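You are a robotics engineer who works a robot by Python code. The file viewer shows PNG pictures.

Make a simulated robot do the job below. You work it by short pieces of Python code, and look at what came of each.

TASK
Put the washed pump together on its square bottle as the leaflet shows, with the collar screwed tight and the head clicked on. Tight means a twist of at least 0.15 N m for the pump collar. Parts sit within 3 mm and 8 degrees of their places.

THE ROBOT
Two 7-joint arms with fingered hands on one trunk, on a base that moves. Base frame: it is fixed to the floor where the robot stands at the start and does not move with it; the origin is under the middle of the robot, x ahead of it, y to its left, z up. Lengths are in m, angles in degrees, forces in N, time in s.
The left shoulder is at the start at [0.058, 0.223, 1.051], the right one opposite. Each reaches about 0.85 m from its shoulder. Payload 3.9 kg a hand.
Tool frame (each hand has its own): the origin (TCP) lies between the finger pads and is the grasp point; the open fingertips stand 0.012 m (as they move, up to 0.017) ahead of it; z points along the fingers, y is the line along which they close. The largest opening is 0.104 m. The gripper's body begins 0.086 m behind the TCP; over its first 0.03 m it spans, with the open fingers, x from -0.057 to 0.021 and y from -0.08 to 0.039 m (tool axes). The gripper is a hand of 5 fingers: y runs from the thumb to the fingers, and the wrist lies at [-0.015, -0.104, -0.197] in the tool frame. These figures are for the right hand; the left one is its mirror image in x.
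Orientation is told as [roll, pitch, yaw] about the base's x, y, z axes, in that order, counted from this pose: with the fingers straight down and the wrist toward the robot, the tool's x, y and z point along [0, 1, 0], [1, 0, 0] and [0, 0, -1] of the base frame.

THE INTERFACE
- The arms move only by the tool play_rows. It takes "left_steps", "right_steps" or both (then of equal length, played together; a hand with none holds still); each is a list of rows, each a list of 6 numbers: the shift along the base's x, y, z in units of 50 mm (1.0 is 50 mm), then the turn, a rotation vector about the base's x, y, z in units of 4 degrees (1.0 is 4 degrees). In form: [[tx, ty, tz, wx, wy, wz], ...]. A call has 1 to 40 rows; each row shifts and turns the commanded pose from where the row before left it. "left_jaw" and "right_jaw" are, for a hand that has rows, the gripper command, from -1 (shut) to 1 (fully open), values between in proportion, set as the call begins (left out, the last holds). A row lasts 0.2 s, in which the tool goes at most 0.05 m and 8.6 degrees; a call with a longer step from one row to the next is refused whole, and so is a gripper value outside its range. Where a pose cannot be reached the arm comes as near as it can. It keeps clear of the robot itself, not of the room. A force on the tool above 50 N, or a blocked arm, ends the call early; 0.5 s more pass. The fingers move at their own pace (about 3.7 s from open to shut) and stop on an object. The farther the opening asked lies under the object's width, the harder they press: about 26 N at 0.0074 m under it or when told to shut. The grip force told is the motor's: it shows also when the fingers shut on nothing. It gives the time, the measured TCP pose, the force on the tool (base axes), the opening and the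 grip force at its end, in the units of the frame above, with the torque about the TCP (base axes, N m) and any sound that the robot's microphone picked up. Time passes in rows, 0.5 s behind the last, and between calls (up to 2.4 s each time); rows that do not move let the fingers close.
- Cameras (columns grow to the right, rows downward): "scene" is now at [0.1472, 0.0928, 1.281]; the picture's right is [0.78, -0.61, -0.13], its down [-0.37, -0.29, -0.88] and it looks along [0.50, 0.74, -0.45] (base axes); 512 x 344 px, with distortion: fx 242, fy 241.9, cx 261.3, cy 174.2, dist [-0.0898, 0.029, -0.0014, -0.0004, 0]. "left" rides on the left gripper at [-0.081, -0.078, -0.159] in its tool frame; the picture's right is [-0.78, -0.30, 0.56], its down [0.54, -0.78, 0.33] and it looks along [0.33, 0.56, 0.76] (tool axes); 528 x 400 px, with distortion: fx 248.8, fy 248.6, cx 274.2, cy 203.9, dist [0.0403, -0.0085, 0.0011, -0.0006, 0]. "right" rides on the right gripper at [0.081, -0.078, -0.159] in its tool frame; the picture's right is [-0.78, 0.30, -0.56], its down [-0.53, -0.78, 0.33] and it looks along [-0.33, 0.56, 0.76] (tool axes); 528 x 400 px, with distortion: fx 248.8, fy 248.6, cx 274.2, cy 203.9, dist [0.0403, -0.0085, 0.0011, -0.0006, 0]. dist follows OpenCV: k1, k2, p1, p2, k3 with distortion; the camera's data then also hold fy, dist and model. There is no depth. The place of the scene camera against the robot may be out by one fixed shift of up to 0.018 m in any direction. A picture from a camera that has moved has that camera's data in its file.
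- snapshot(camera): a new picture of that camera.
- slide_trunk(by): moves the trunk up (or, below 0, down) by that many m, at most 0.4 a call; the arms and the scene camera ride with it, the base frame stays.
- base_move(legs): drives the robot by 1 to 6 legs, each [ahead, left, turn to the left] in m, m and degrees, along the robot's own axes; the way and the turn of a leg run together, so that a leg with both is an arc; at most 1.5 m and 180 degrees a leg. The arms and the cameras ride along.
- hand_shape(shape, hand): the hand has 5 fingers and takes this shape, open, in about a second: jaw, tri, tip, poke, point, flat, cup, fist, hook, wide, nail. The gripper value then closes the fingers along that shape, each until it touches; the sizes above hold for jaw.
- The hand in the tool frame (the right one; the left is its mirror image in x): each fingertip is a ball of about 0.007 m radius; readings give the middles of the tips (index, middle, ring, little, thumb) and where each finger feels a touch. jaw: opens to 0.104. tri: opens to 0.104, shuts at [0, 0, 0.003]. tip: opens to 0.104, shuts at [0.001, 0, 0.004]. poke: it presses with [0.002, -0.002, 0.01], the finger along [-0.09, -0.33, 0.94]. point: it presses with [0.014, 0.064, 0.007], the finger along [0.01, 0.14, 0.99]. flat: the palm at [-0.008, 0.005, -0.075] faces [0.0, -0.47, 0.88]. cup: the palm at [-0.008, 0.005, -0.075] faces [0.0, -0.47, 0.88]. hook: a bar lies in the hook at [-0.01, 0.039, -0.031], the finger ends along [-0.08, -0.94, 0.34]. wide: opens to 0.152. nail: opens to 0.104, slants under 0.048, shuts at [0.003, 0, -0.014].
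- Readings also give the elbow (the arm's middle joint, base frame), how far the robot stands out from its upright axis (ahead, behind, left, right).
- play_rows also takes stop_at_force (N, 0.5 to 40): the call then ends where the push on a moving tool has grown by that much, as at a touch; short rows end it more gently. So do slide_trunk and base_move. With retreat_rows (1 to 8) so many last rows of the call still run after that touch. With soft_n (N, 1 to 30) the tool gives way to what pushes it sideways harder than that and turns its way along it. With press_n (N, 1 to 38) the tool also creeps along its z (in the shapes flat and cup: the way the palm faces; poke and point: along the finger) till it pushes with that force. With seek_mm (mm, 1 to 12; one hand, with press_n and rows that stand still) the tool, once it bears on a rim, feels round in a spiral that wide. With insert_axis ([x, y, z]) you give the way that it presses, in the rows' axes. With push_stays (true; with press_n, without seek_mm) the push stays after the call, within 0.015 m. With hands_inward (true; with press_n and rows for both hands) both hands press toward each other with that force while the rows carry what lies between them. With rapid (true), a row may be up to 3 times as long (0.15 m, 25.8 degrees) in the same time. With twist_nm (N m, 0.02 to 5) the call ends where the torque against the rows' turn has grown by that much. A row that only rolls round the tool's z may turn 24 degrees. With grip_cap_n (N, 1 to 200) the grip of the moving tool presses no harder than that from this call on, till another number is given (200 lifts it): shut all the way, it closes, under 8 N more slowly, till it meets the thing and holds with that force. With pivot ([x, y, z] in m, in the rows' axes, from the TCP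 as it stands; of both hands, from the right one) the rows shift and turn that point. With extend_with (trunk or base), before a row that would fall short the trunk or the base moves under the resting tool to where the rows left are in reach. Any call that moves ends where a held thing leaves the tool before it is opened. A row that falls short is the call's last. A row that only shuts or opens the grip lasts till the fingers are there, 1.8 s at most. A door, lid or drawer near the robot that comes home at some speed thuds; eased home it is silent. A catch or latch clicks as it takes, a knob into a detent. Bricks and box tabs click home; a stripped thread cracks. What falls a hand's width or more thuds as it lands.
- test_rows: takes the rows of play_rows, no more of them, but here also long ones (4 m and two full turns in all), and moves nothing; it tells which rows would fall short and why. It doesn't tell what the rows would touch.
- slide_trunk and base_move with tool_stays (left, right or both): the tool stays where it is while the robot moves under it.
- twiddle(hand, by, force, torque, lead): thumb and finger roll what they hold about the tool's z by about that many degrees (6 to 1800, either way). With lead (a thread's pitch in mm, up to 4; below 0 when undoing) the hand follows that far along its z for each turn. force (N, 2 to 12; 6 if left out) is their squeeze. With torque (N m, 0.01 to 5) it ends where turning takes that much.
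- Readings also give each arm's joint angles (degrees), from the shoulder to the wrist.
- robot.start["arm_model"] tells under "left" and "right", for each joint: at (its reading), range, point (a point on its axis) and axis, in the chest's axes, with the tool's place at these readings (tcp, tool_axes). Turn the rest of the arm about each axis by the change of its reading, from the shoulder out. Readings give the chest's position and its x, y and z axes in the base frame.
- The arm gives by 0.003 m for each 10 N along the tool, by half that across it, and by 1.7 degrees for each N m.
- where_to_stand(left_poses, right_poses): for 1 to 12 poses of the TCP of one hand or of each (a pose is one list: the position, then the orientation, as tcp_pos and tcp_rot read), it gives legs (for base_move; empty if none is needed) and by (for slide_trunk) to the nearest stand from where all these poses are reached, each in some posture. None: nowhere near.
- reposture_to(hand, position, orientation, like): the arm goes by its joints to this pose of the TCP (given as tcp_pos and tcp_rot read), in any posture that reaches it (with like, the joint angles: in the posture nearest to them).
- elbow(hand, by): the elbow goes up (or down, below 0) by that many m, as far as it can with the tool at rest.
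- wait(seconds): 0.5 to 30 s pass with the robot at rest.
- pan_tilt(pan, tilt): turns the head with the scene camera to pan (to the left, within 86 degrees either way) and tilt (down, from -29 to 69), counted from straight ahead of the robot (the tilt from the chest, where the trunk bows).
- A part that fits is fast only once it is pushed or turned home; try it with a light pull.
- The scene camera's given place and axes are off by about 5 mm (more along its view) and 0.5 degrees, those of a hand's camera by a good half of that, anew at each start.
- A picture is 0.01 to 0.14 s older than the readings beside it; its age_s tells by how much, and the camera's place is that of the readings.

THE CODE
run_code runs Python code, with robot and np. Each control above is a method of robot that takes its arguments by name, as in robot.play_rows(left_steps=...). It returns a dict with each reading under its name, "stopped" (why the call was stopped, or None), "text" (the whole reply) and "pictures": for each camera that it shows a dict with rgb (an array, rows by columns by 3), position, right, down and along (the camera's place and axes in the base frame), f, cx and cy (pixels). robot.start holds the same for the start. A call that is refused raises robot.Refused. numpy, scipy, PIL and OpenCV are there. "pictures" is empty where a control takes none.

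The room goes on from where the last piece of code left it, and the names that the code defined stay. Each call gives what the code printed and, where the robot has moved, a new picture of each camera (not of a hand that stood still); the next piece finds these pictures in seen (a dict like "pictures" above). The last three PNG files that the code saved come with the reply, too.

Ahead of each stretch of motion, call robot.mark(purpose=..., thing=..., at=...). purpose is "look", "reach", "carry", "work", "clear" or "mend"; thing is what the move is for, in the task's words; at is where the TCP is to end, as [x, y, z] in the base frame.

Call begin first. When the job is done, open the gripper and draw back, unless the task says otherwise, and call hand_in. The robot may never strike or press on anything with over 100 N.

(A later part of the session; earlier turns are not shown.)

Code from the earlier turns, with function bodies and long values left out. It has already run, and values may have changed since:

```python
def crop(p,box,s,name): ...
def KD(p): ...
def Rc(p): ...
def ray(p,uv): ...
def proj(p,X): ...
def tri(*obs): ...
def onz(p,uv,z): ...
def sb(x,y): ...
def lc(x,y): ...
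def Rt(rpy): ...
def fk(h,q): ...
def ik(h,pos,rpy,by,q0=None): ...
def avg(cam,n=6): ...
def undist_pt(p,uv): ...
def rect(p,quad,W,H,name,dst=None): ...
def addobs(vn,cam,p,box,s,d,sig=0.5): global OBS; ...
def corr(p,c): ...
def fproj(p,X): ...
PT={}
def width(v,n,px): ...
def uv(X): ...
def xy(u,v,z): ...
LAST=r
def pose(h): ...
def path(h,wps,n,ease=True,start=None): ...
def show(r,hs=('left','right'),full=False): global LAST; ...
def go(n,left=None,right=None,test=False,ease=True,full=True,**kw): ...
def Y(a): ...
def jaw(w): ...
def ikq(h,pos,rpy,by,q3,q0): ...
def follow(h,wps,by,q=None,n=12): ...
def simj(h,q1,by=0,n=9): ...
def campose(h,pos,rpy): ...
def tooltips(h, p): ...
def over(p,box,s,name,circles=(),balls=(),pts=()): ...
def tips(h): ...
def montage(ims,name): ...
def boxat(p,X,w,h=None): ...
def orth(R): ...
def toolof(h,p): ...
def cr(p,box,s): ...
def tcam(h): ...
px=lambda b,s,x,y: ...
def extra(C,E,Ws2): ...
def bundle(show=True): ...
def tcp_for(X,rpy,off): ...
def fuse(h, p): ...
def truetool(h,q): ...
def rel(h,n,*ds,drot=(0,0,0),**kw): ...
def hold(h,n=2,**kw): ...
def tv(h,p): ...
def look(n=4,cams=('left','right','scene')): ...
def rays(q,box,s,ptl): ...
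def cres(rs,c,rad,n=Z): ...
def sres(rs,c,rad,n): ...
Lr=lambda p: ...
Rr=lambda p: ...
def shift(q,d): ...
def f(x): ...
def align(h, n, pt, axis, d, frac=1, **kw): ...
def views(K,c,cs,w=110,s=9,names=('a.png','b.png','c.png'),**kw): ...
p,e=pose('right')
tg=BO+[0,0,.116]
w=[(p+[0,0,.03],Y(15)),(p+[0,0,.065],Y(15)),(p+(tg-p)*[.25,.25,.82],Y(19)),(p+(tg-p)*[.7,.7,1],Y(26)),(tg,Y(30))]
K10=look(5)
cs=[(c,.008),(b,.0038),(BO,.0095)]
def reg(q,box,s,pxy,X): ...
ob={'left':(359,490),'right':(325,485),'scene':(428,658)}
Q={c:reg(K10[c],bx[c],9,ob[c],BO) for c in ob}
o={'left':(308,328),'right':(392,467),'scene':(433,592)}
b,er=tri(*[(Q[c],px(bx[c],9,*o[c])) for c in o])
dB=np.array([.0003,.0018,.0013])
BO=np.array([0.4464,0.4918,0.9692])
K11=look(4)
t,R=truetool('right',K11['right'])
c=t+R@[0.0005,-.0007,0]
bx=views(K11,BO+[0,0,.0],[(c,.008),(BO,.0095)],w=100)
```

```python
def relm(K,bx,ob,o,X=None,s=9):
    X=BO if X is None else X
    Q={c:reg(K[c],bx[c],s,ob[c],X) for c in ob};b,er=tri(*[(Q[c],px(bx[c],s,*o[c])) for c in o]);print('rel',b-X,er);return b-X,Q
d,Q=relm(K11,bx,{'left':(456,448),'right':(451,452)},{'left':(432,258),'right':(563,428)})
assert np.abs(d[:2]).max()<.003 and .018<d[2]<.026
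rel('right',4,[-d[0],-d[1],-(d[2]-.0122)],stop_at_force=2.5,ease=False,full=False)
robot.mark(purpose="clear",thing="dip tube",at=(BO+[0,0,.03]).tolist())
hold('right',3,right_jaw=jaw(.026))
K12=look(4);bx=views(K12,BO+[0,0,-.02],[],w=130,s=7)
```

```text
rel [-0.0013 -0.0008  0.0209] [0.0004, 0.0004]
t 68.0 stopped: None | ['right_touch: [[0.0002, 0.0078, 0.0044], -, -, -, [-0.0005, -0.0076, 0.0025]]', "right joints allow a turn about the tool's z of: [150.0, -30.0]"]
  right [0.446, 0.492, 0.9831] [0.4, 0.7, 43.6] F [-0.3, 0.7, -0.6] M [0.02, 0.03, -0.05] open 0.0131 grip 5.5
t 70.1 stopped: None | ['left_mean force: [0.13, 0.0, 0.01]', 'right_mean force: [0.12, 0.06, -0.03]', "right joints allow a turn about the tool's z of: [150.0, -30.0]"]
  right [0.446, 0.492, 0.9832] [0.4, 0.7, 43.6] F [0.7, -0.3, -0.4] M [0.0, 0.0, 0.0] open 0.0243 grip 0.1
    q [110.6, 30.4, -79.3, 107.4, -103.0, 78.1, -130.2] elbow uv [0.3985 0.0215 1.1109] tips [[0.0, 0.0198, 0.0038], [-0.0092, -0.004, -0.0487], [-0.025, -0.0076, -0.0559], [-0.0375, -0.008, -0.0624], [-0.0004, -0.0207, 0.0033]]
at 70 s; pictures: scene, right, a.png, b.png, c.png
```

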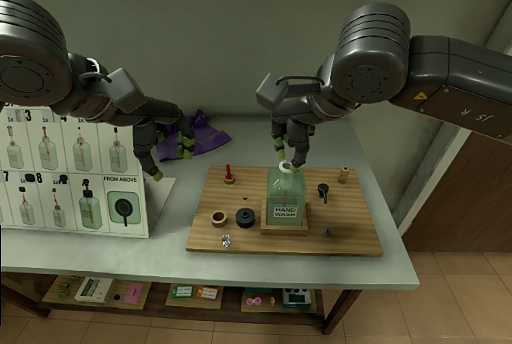

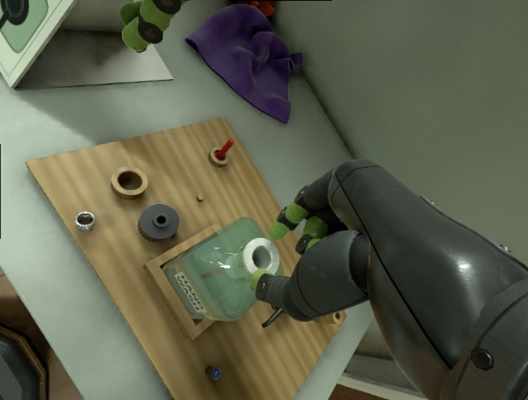

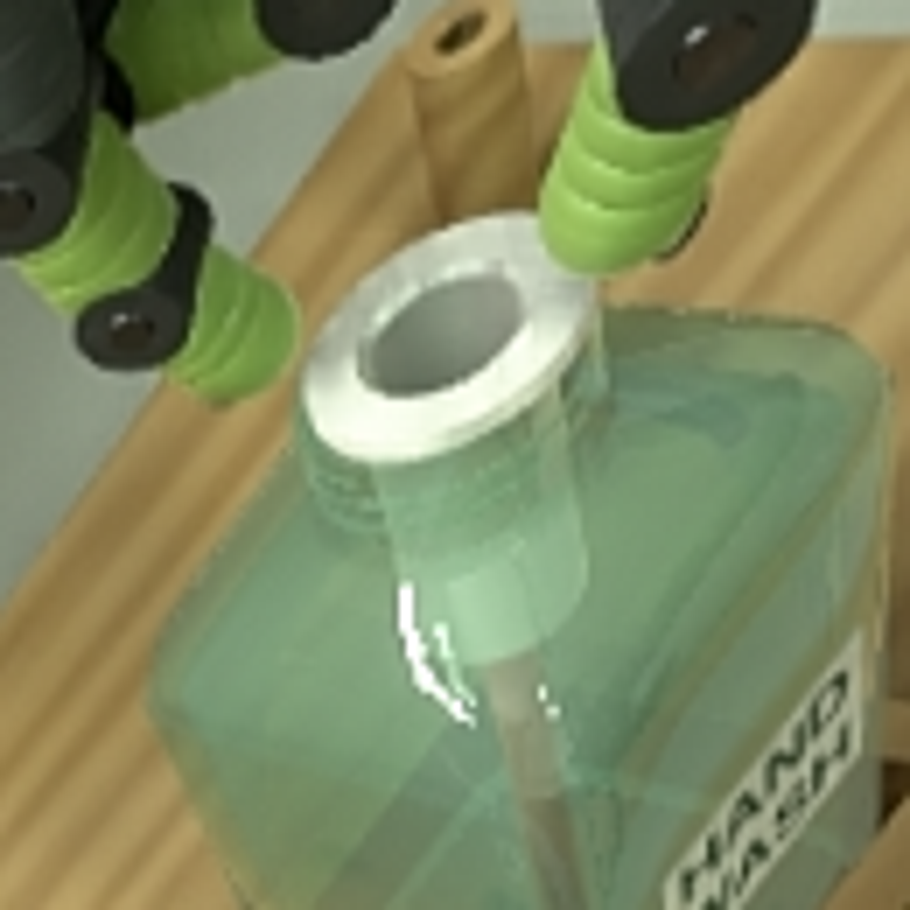

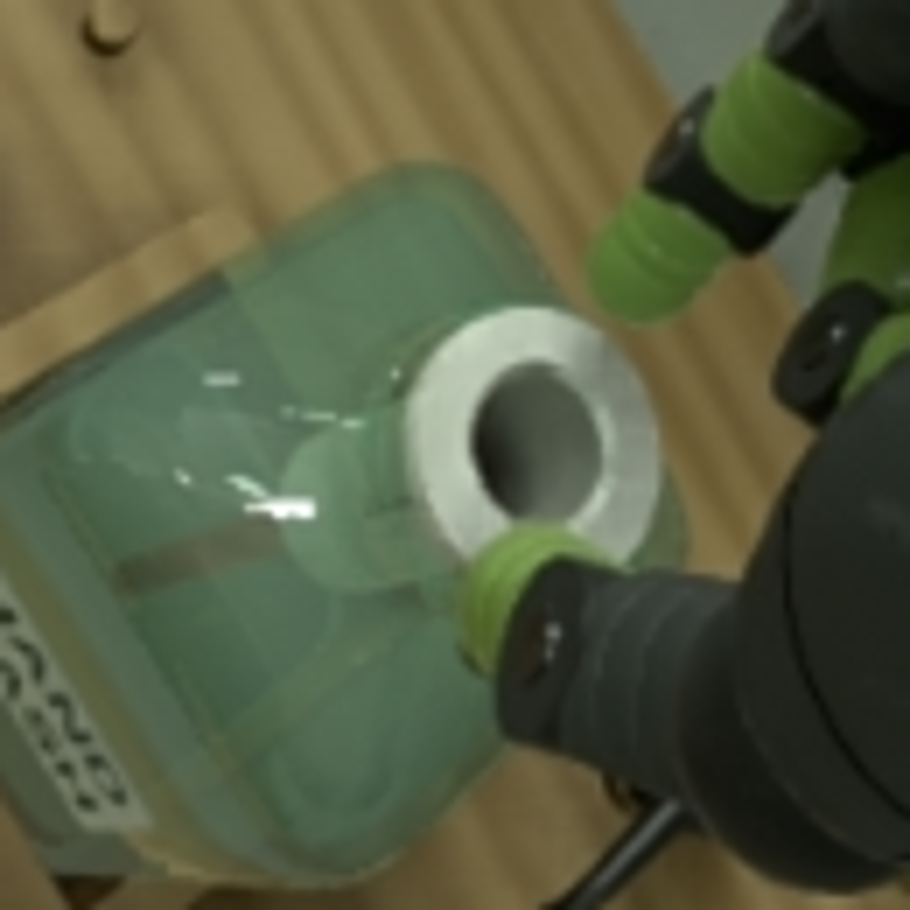

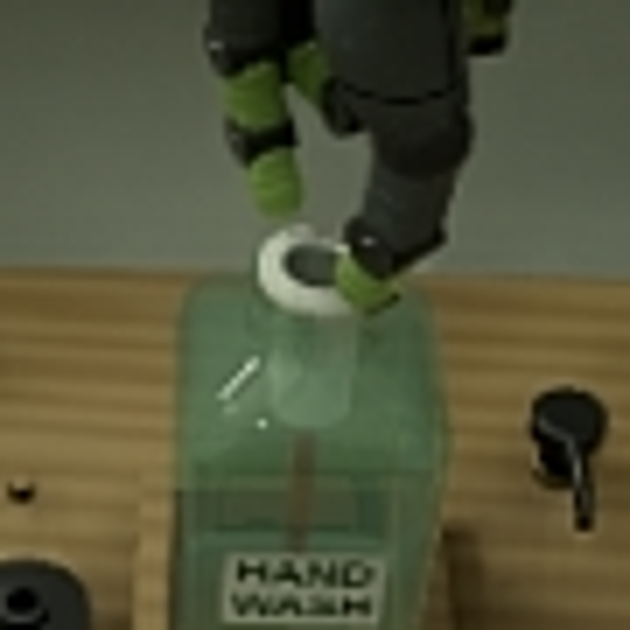

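```python
def onaxis(q,pxy,X=None):
    X=BO if X is None else X;o,d=ray(q,pxy);k=((X-o)[:2]@d[:2])/(d[:2]@d[:2]);return o+k*d-X
print('tube visible down to',onaxis(K12['right'],px(bx['right'],7,125,578)))
Bl=PT['ball'];p,e=pose('right')
robot.mark(purpose="reach",thing="valve ball",at=Bl.tolist())
w=[(xy(.54,.35,.995),Y(26)),(xy(.503,.283,.98),Y(8)),(Bl+[0,-.002,.09],Y(4)),(Bl+[0,0,.028],Y(4))]
go(15,right=w+[(Bl,Y(4))],test=True)
go(15,right=w);show(robot.wait(seconds=.5))
K13=look(5)
over(K13['right'],boxat(K13['right'],Bl,100),9,'a.png',balls=[(Bl,.0055)]);print(boxat(K13['right'],Bl,100))
over(K13['left'],(448,20,528,110),10,'b.png',balls=[(Bl,.0055)]+[(t,.007) for t in tips('right')])
over(K13['scene'],(290,180,370,260),10,'c.png',balls=[(Bl,.0055)]+[(t,.007) for t in tips('right')]);
```

```text
tube visible down to [-0.0001 -0.0012 -0.1442]
every row is in reach
right fingertips at the last pose, as now bent (base frame): [[0.445, 0.397, 0.832], [0.425, 0.381, 0.884], [0.427, 0.365, 0.892], [0.43, 0.353, 0.898], [0.406, 0.384, 0.833]]
t 73.5 stopped: None | ["right joints allow a turn about the tool's z of: [300.0, -50.0]"]
  right [0.4261, 0.3912, 0.8639] [-0.2, 0.3, 17.8] F [0.7, -0.3, -0.4] M [0.02, -0.03, 0.01] open 0.0243 grip 0.1
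    q [102.1, 43.5, -90.2, 129.3, -124.2, 85.3, -96.6] elbow uv [ 0.3632 -0.0426  1.0647] tips [[0.0, 0.0198, 0.0038], [-0.0092, -0.004, -0.0487], [-0.0246, -0.0073, -0.0548], [-0.0363, -0.0077, -0.0616], [-0.0004, -0.0207, 0.0033]]
t 74.0 stopped: None | ['left_mean force: [-0.24, 0.06, -0.56]', 'right_mean force: [-0.29, 0.02, -0.32]']
  left [0.366, 0.6709, 0.9997] [-0.1, 0.4, -11.0] F [-0.4, 0.9, -0.7] M [0.01, 0.0, -0.04] open 0.0461 grip 0.1
  right [0.426, 0.3913, 0.8642] [-0.2, 0.3, 17.8] F [0.4, -0.1, -0.3] M [0.04, 0.03, -0.01] open 0.0243 grip 0.1
(204, 210, 304, 310)
at 74 s; pictures: scene, right, a.png, b.png, c.png
```

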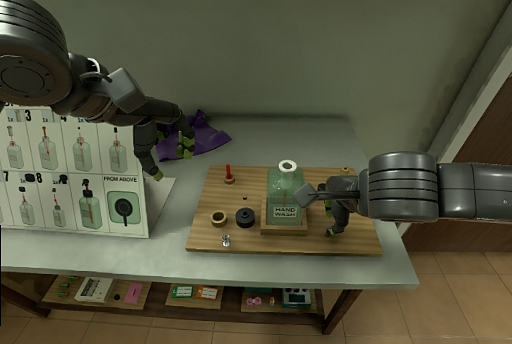

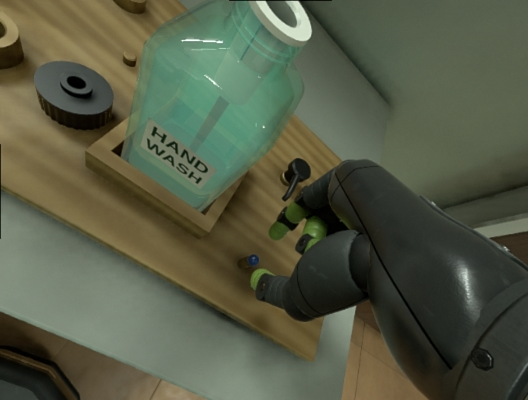

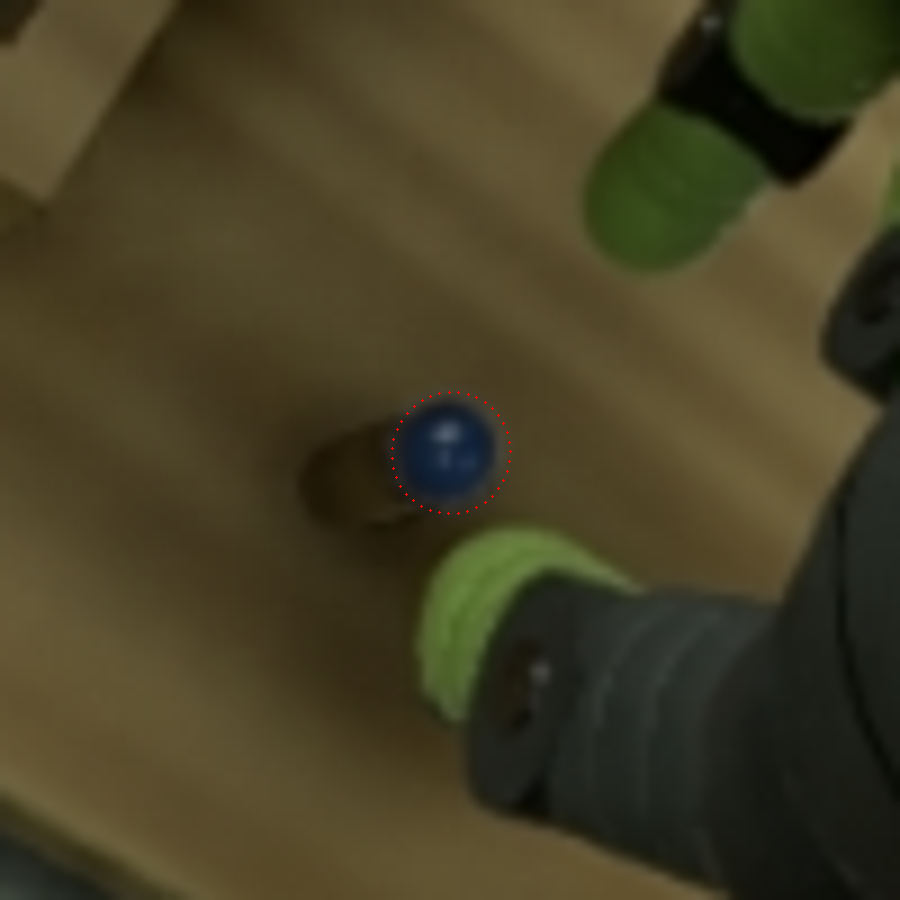

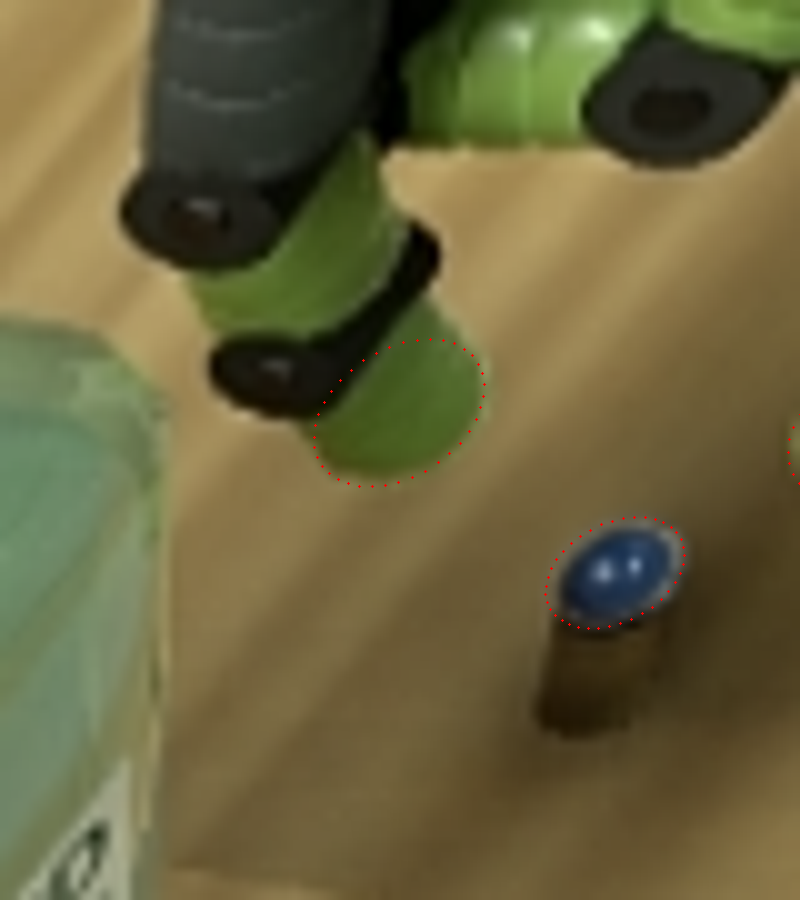

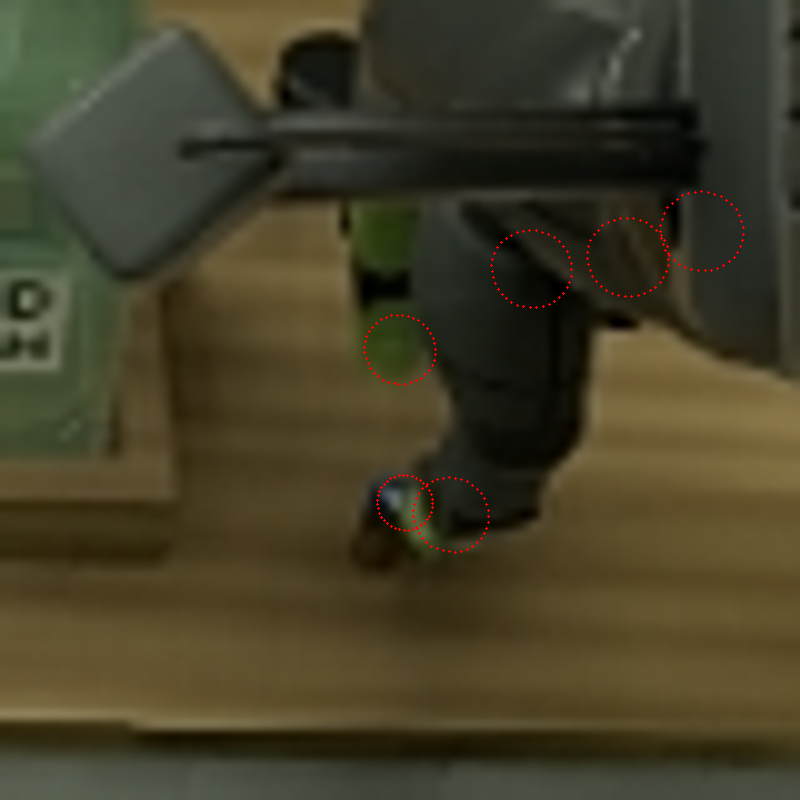

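```python
qr=reg(K13['right'],(204,210),9,(446,452),Bl);t,R=truetool('right',qr);bt=(Bl-t)@R;print(bt)
ql=reg(K13['left'],(448,20),10,(617,572),Bl)
print('index seen by left',(fproj(ql,t+R@LAST['right_fingertips'][0])[0]+.5-(448,20))*10)
rel('right',6,R@(bt-[.0004,-.0005,.0032]),right_jaw=jaw(.02));show(robot.wait(seconds=.5))
K14=look(5,('left','right'));q=tv('right',K14['right']);c=np.array([.0004,-.0005,.0032])
over(q,boxat(q,c,70),12,'a.png',balls=[(c,.005)]+[(np.array(x),.007) for x in LAST['right_fingertips']]);print(boxat(q,c,70))
t,R=truetool('right',K14['right'])
over(K14['left'],(468,40,528,110),12,'b.png',balls=[(t+R@c,.005)]+[(t+R@x,.007) for x in LAST['right_fingertips']]);
```

```text
[ 0.0001 -0.0015  0.0268]
index seen by left [405.1028 407.6806]
t 75.6 stopped: None | ["right joints allow a turn about the tool's z of: [300.0, -50.0]"]
  right [0.4249, 0.3887, 0.8411] [-0.2, 0.3, 17.8] F [0.5, 0.0, -0.5] M [-0.02, 0.0, -0.03] open 0.0201 grip 0.0
    q [100.4, 43.9, -93.3, 129.9, -128.1, 83.4, -95.0] elbow uv [ 0.3605 -0.0442  1.0529] tips [[0.001, 0.0174, 0.0038], [-0.0078, -0.0045, -0.0477], [-0.0243, -0.0072, -0.056], [-0.037, -0.0078, -0.062], [0.0003, -0.0183, 0.0034]]
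t 76.1 stopped: None | ['left_mean force: [-0.12, -0.04, -0.24]', 'right_mean force: [-0.54, -0.11, -0.07]']
  left [0.366, 0.6708, 0.9997] [-0.1, 0.4, -11.0] F [-0.4, 0.3, -0.4] M [0.0, -0.03, -0.01] open 0.0461 grip 0.0
  right [0.425, 0.3887, 0.8412] [-0.2, 0.3, 17.8] F [-0.1, 0.4, -0.2] M [0.01, 0.02, -0.03] open 0.0198 grip 0.1
(233, 218, 303, 288)
at 76 s; pictures: scene, right, a.png, b.png
```

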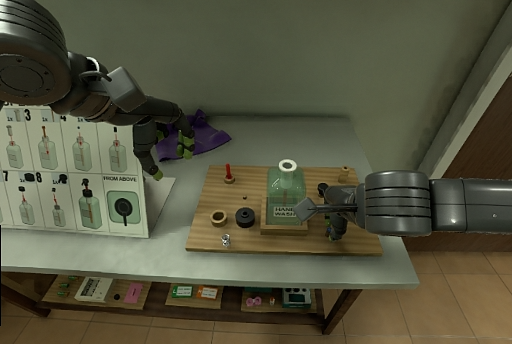

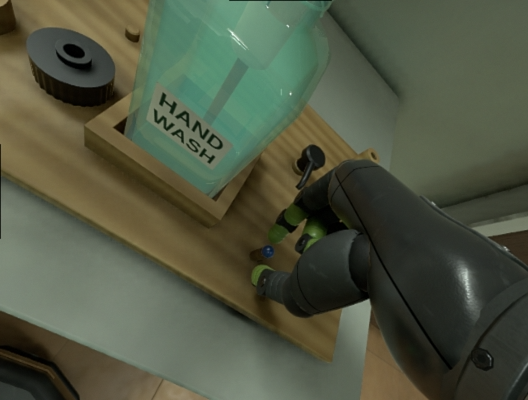

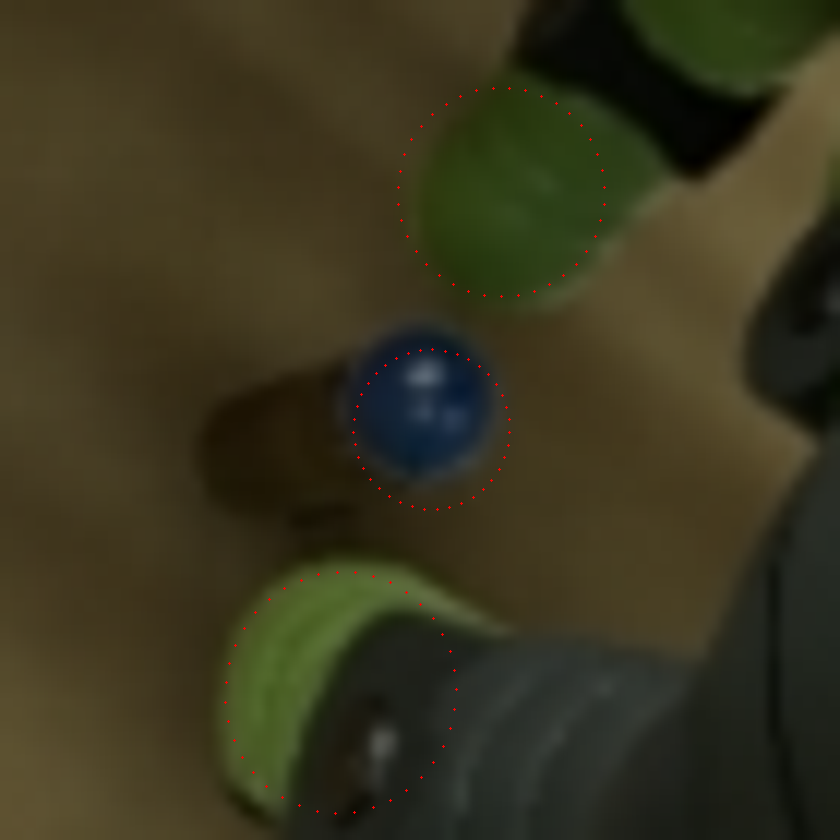

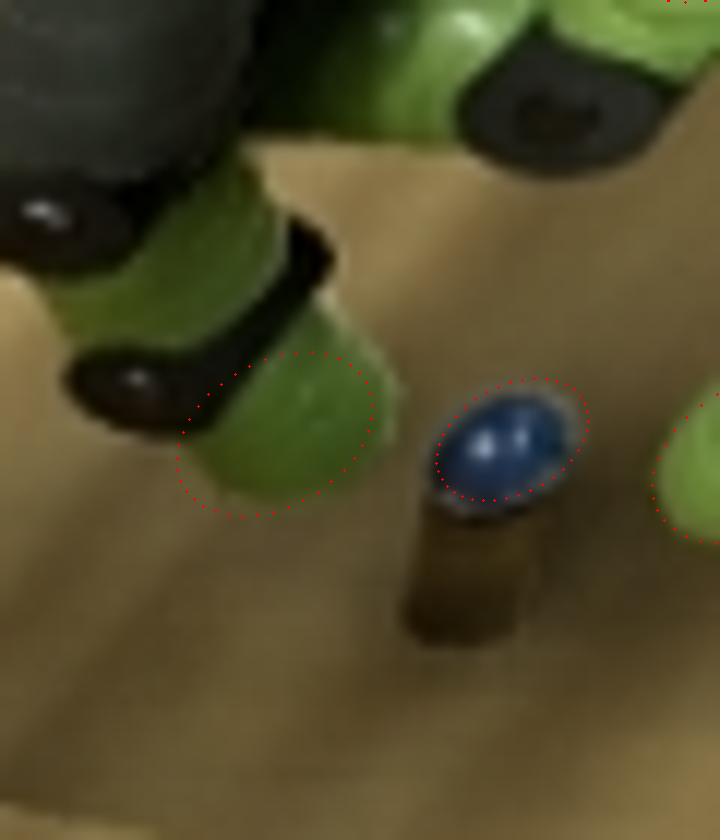

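```python
rel('right',2,R@[.0013,.0009,0],ease=False,full=False);show(robot.wait(seconds=.5),[])
K14=look(5,('left','right'));q=tv('right',K14['right'])
t,R=truetool('right',K14['right'])
montage([over(q,boxat(q,c,70),12,None,balls=[(c,.005)]),over(K14['left'],(468,40,528,110),12,None,balls=[(t+R@c,.005)]+[(t+R@x,.007) for x in LAST['right_fingertips']])],'a.png')
```

```text
t 76.9 stopped: None | ["right joints allow a turn about the tool's z of: [300.0, -50.0]"]
  right [0.4271, 0.3912, 0.8397] [-0.2, 0.3, 17.8] F [-0.9, 0.2, 0.1] M [0.01, 0.01, 0.01] open 0.0198 grip 0.0
t 77.4 stopped: None | ['left_mean force: [-0.36, -0.1, -0.48]', 'right_mean force: [-0.14, 0.27, -0.04]']
at 77 s; pictures: scene, a.png
```

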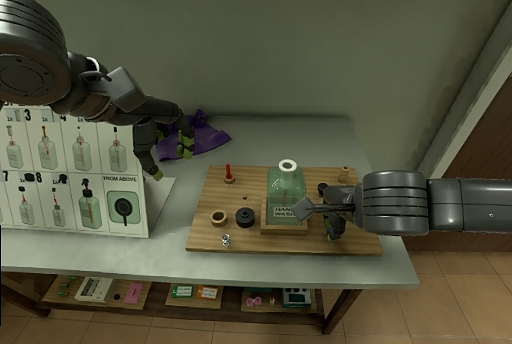

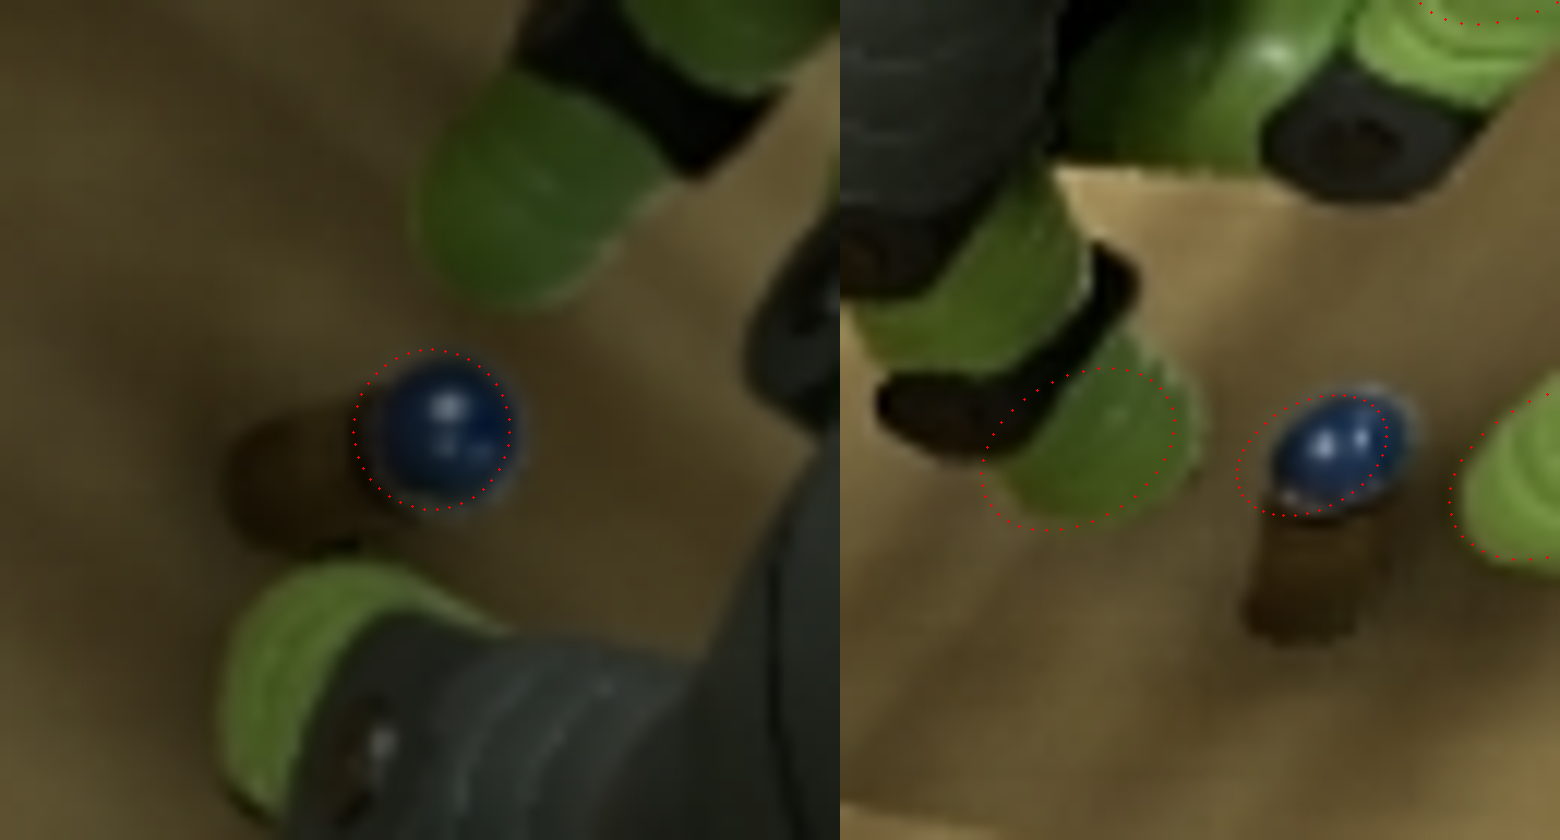

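```python
hold('right',4,right_jaw=-1,grip_cap_n=3.5)
K15=look(4,('left','right'));q=tv('right',K15['right'])
t,R=truetool('right',K15['right'])
montage([over(q,boxat(q,c,70),12,None,balls=[(c,.005)]),over(K15['left'],(468,40,528,110),12,None)],'a.png')
```

```text
t 79.0 stopped: None | ['left_mean force: [-0.09, 0.03, 0.01]', 'right_mean force: [-0.19, -0.26, 0.31]', 'right_touch: [[0.0013, 0.0044, 0.0033], -, -, -, [0.0009, -0.0056, 0.0027]]', "right joints allow a turn about the tool's z of: [300.0, -50.0]"]
  right [0.4251, 0.3905, 0.8399] [-0.2, 0.3, 17.8] F [-1.0, 0.8, 0.8] M [-0.01, 0.02, -0.01] open 0.0035 grip 3.7
    q [100.2, 43.5, -93.3, 129.5, -128.2, 83.4, -94.9] elbow uv [ 0.359  -0.0445  1.0556] tips [[0.001, 0.0094, 0.0044], [-0.0087, -0.0047, -0.0533], [-0.0246, -0.0058, -0.0606], [-0.0353, -0.0067, -0.0655], [0.0003, -0.0094, 0.0026]]
at 79 s; pictures: scene, right, a.png
```

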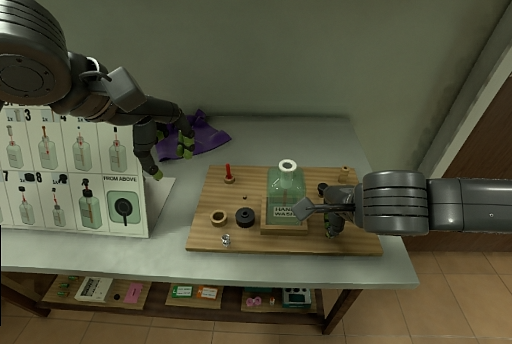

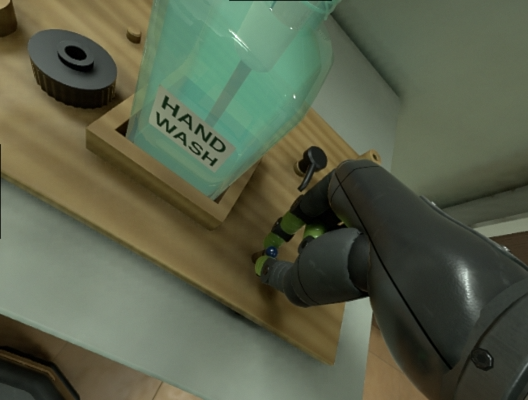

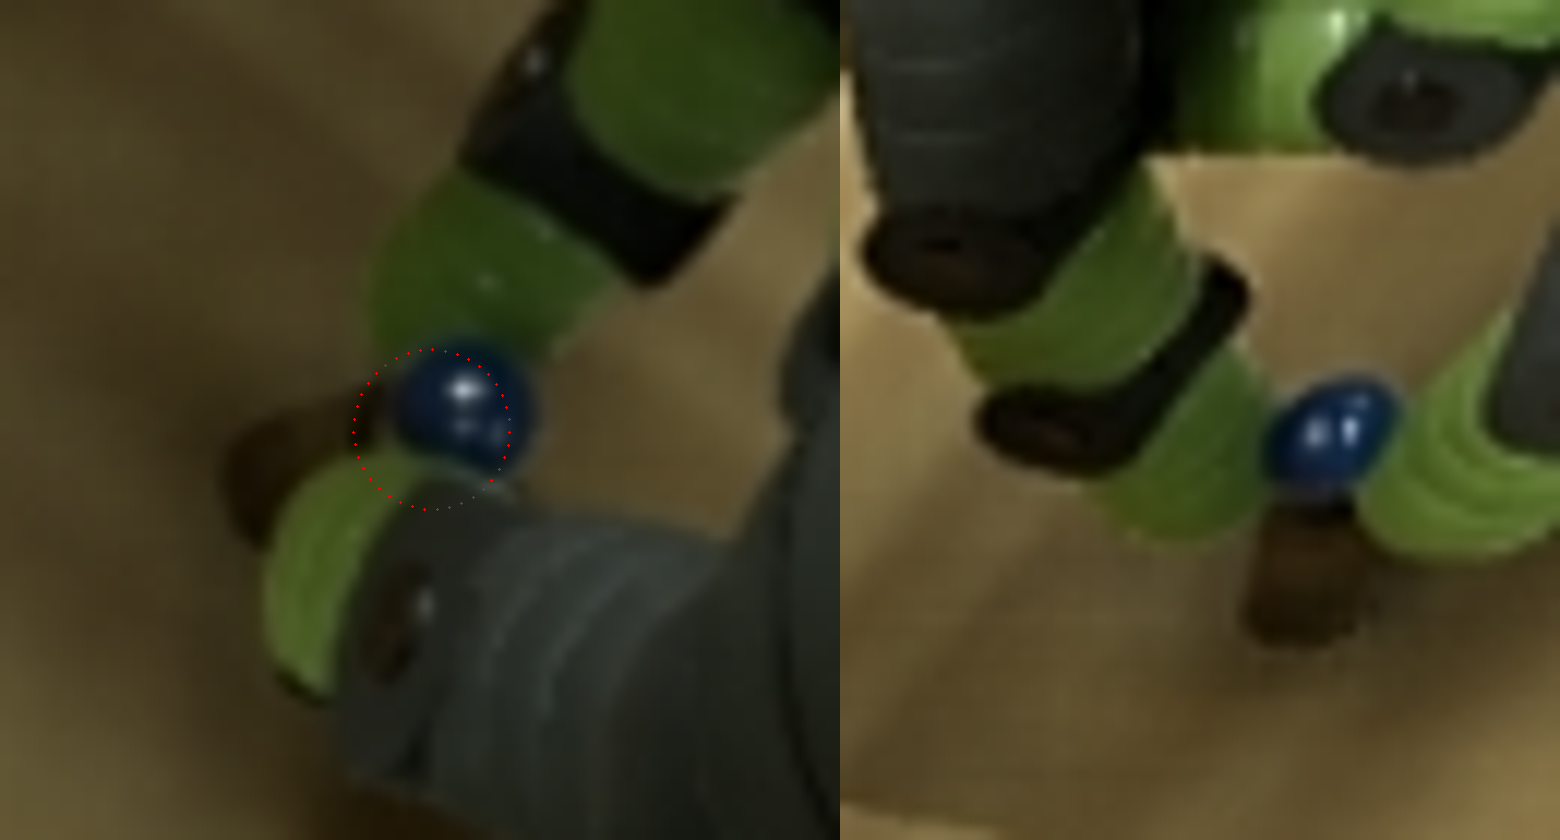

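```python
def ballpx(p,box):
    a=np.asarray(p['rgb'],float)[box[1]:box[3],box[0]:box[2]];m=np.clip((a[...,2]-a[...,0])/(a.sum(2)+10)*8,0,1);yy,xx=np.mgrid[box[1]:box[3],box[0]:box[2]]
    return np.array([(m*xx).sum(),(m*yy).sum()])/m.sum()
print(ballpx(K15['right'],(255,238,285,268)),ballpx(K15['left'],(495,62,525,92)))
show(robot.wait(seconds=1),['right'],True)
K16=look(4,('left','right'));q=tv('right',K16['right'])
print(ballpx(K16['right'],(255,238,285,268)),ballpx(K16['left'],(495,62,525,92)))
montage([over(q,boxat(q,c,70),12,None,balls=[(c,.005)]),over(K16['left'],(468,40,528,110),12,None)],'a.png')
```

```text
[271.5467 251.3171] [508.4213  75.9446]
t 80.0 stopped: None | ['left_mean force: [-0.19, 0.21, -0.26]', 'right_mean force: [-0.79, -0.59, 0.56]', 'right_touch: [[0.0011, 0.0052, 0.0024], -, -, -, [0.0005, -0.0048, 0.003]]']
  right [0.4251, 0.3905, 0.8399] [-0.2, 0.3, 17.8] F [-1.1, 0.1, 0.6] M [-0.01, -0.02, -0.03] open 0.0035 grip 3.3
    q [100.2, 43.5, -93.3, 129.5, -128.2, 83.4, -94.9] elbow uv [ 0.359  -0.0445  1.0556] tips [[0.001, 0.0094, 0.0044], [-0.0079, -0.0034, -0.0541], [-0.0246, -0.0058, -0.0606], [-0.0371, -0.0067, -0.0678], [0.0003, -0.0094, 0.0026]]
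[271.4774 251.3779] [508.6073  75.8259]
at 80 s; pictures: scene, a.png
```

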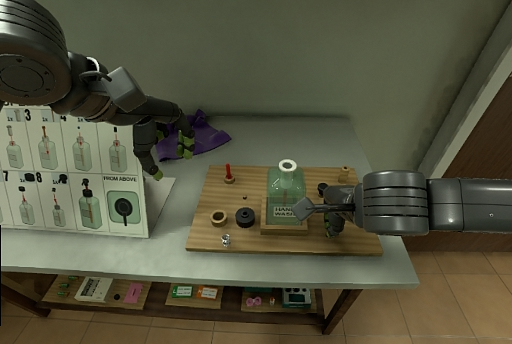

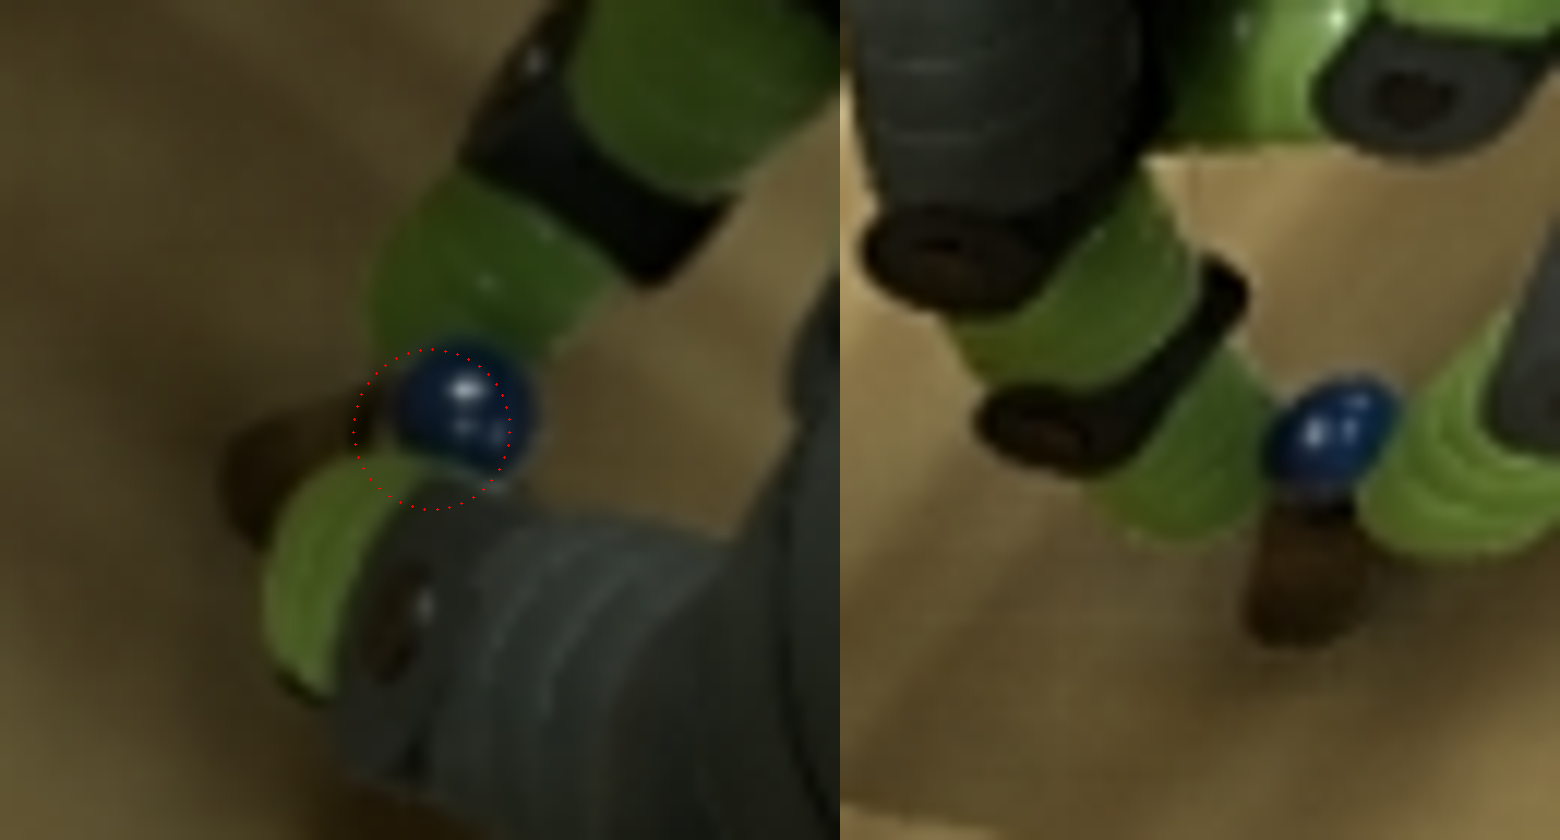

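```python
tg=tcp_for(BO+[0,0,.022],Y(30),[.0008,0,0])
robot.mark(purpose="carry",thing="valve ball",at=(tg-[0,0,.01]).tolist())
rel('right',4,[0,0,.012])
b1=ballpx(avg('right',2),(255,238,285,268));print(b1)
if np.linalg.norm(b1-[271.5,251.3])<2.5:
    p,e=pose('right')
    go(16,right=[(p+[0,-.002,.07],Y(4)),(xy(.505,.285,.985),Y(10)),(xy(.538,.347,1.0),Y(26)),(tg,Y(30))]);show(robot.wait(seconds=.5),[])
K17=look(4);t,R=truetool('right',K17['right']);cb=t+R@[0.0008,0,0.0005];print(cb-BO,ballpx(K17['right'],(255,238,285,268)))
bx=views(K17,BO+[0,0,.0],[(BO,.0095)],w=100,balls=[(cb,.005)]);print(bx)
```

```text
t 81.1 stopped: None | ['right_touch: [[0.0008, 0.0052, 0.0021], -, -, -, [-0.0004, -0.0041, 0.0018]]', "right joints allow a turn about the tool's z of: [300.0, -50.0]"]
  right [0.4242, 0.3916, 0.8522] [-0.2, 0.3, 17.8] F [0.3, -0.3, -0.7] M [0.02, -0.05, -0.01] open 0.0035 grip 3.9
    q [101.6, 43.6, -92.1, 129.6, -126.1, 84.2, -95.6] elbow uv [ 0.3632 -0.0425  1.0562] tips [[0.001, 0.0094, 0.0044], [-0.0079, -0.0034, -0.0541], [-0.0246, -0.0058, -0.0606], [-0.0371, -0.0067, -0.0678], [0.0003, -0.0094, 0.0026]]
[271.4829 251.1926]
t 84.8 stopped: None | ['right_touch: [[0.0012, 0.0051, 0.0024], -, -, -, [0.0008, -0.0038, 0.0003]]', "right joints allow a turn about the tool's z of: [150.0, -30.0]"]
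  right [0.4481, 0.4908, 0.9929] [0.1, -0.1, 44.0] F [0.0, 0.1, 0.5] M [-0.01, -0.01, 0.03] open 0.0042 grip 3.9
    q [112.2, 30.5, -79.1, 107.3, -102.2, 78.2, -130.7] elbow uv [0.3947 0.0174 1.1184] tips [[0.001, 0.0094, 0.0044], [-0.0079, -0.0034, -0.0541], [-0.0246, -0.0058, -0.0606], [-0.0371, -0.0067, -0.0678], [0.0014, -0.0102, 0.0032]]
t 85.3 stopped: None | ['left_mean force: [-0.24, -0.12, -0.08]', 'right_mean force: [0.27, 0.32, -0.53]', 'right_touch: [[0.0003, 0.0046, 0.0018], -, -, -, [0.0011, -0.0039, 0.0017]]']
[ 0.0007 -0.0002  0.0228] [270.7511 251.1324]
{'left': (348, 4, 448, 104), 'right': (204, 207, 304, 307), 'scene': (253, 130, 323, 200)}
at 85 s; pictures: scene, right, a.png, b.png, c.png
```

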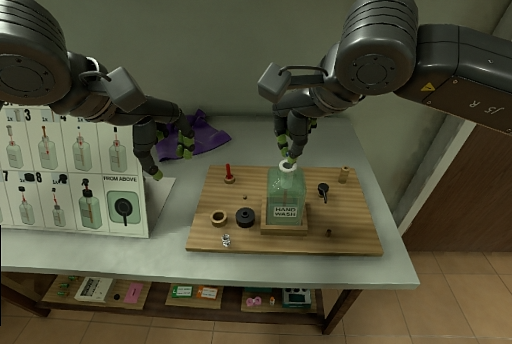

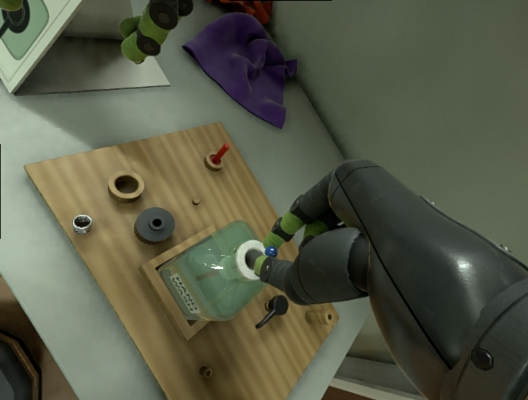

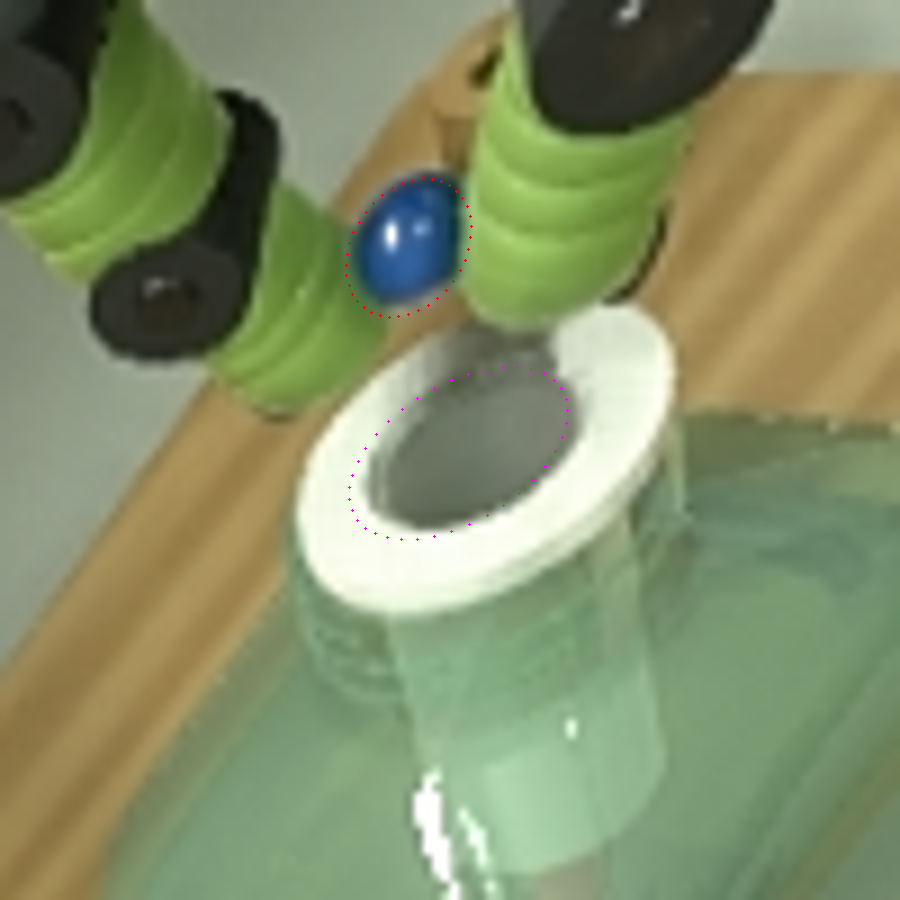

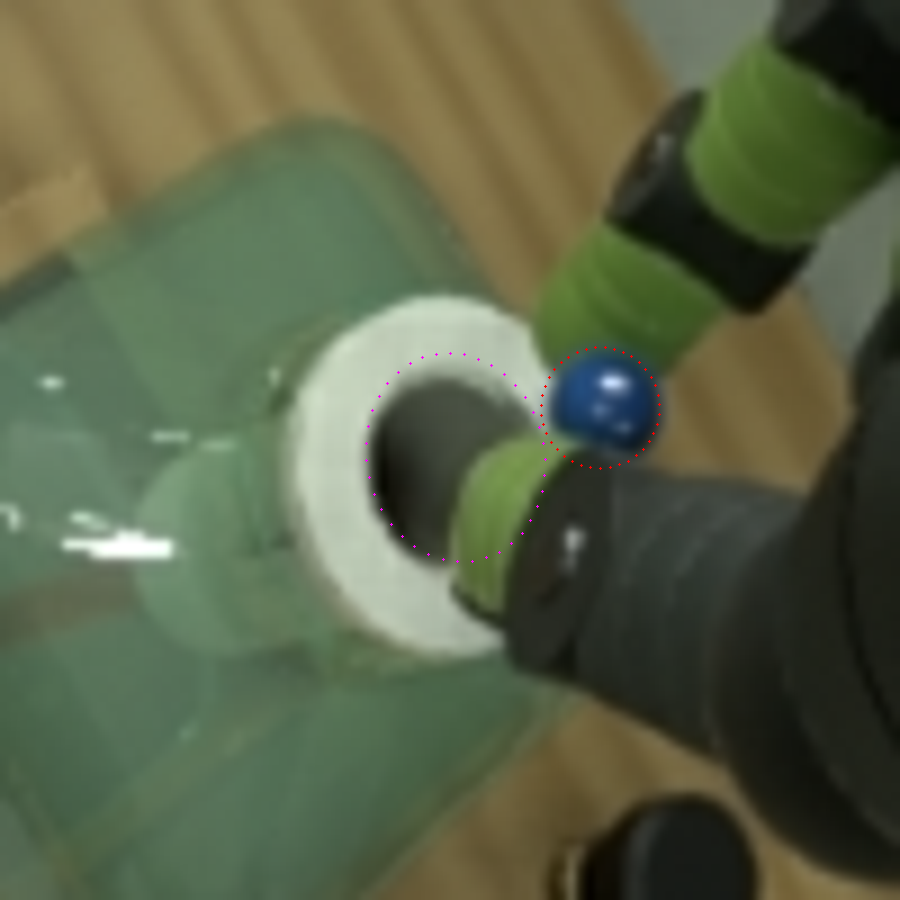

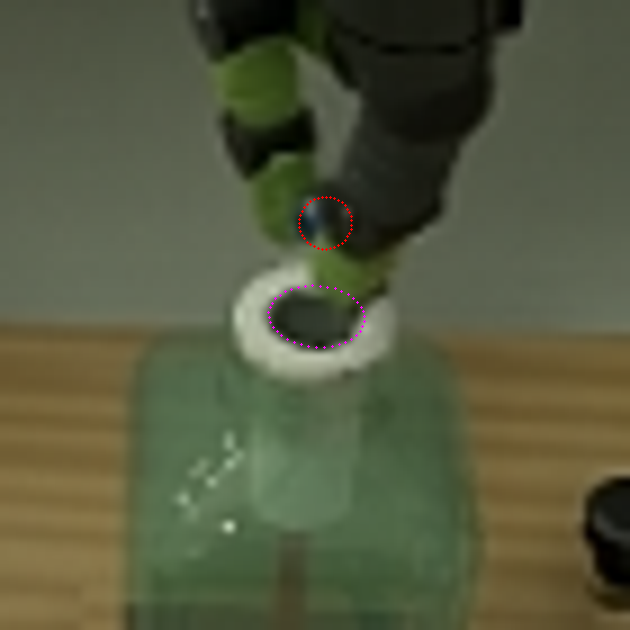

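```python
d,Q=relm(K17,bx,{'left':(477,450),'right':(459,469)},{'left':(413,238),'right':(605,404)})
assert np.abs(d[:2]).max()<.004 and .018<d[2]<.028
rel('right',4,[-d[0],-d[1],-(d[2]-.0118)],stop_at_force=2.5,ease=False,full=False)
robot.mark(purpose="clear",thing="valve ball",at=(BO+[0,0,.012]).tolist())
hold('right',3,right_jaw=jaw(.02))
K18=look(4);bx=views(K18,BO+[0,0,-.02],[],w=130,s=7,names=('a.png','b.png'))
```

```text
rel [0.0005 0.0013 0.0248] [0.0002, 0.0002]
t 86.8 stopped: stopped in row 4 (right hand): the force on the tool changed by as much as was asked; the commanded pose now lies on the row's line, as far along as the tool got | ['right_touch: [[0.0012, 0.005, 0.0024], -, -, -, [0.0013, -0.0075, 0.0028]]', "right joints allow a turn about the tool's z of: [160.0, -30.0]", "stopped in row 4 (right hand): the force on the tool changed by as much as was asked; the commanded pose now lies on the row's line, as far along as the tool got"]
  right [0.448, 0.4892, 0.9814] [0.1, -0.2, 44.0] F [-0.4, -0.2, 0.8] M [-0.01, 0.04, -0.01] open 0.0022 grip 3.6
t 88.5 stopped: None | ['left_mean force: [0.03, 0.25, -0.14]', 'right_mean force: [-0.25, 0.05, 0.45]', "right joints allow a turn about the tool's z of: [160.0, -30.0]"]
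  right [0.448, 0.4891, 0.9812] [0.1, -0.2, 44.0] F [-0.3, 0.5, 1.0] M [-0.02, 0.04, 0.02] open 0.0174 grip 0.0
    q [111.1, 31.0, -79.7, 108.3, -103.6, 77.4, -130.1] elbow uv [0.3948 0.0154 1.1119] tips [[0.0002, 0.0169, 0.0037], [-0.0083, -0.0046, -0.0483], [-0.0255, -0.0065, -0.0559], [-0.0364, -0.0075, -0.062], [0.0002, -0.0187, 0.0029]]
at 89 s; pictures: scene, right, a.png, b.png
```

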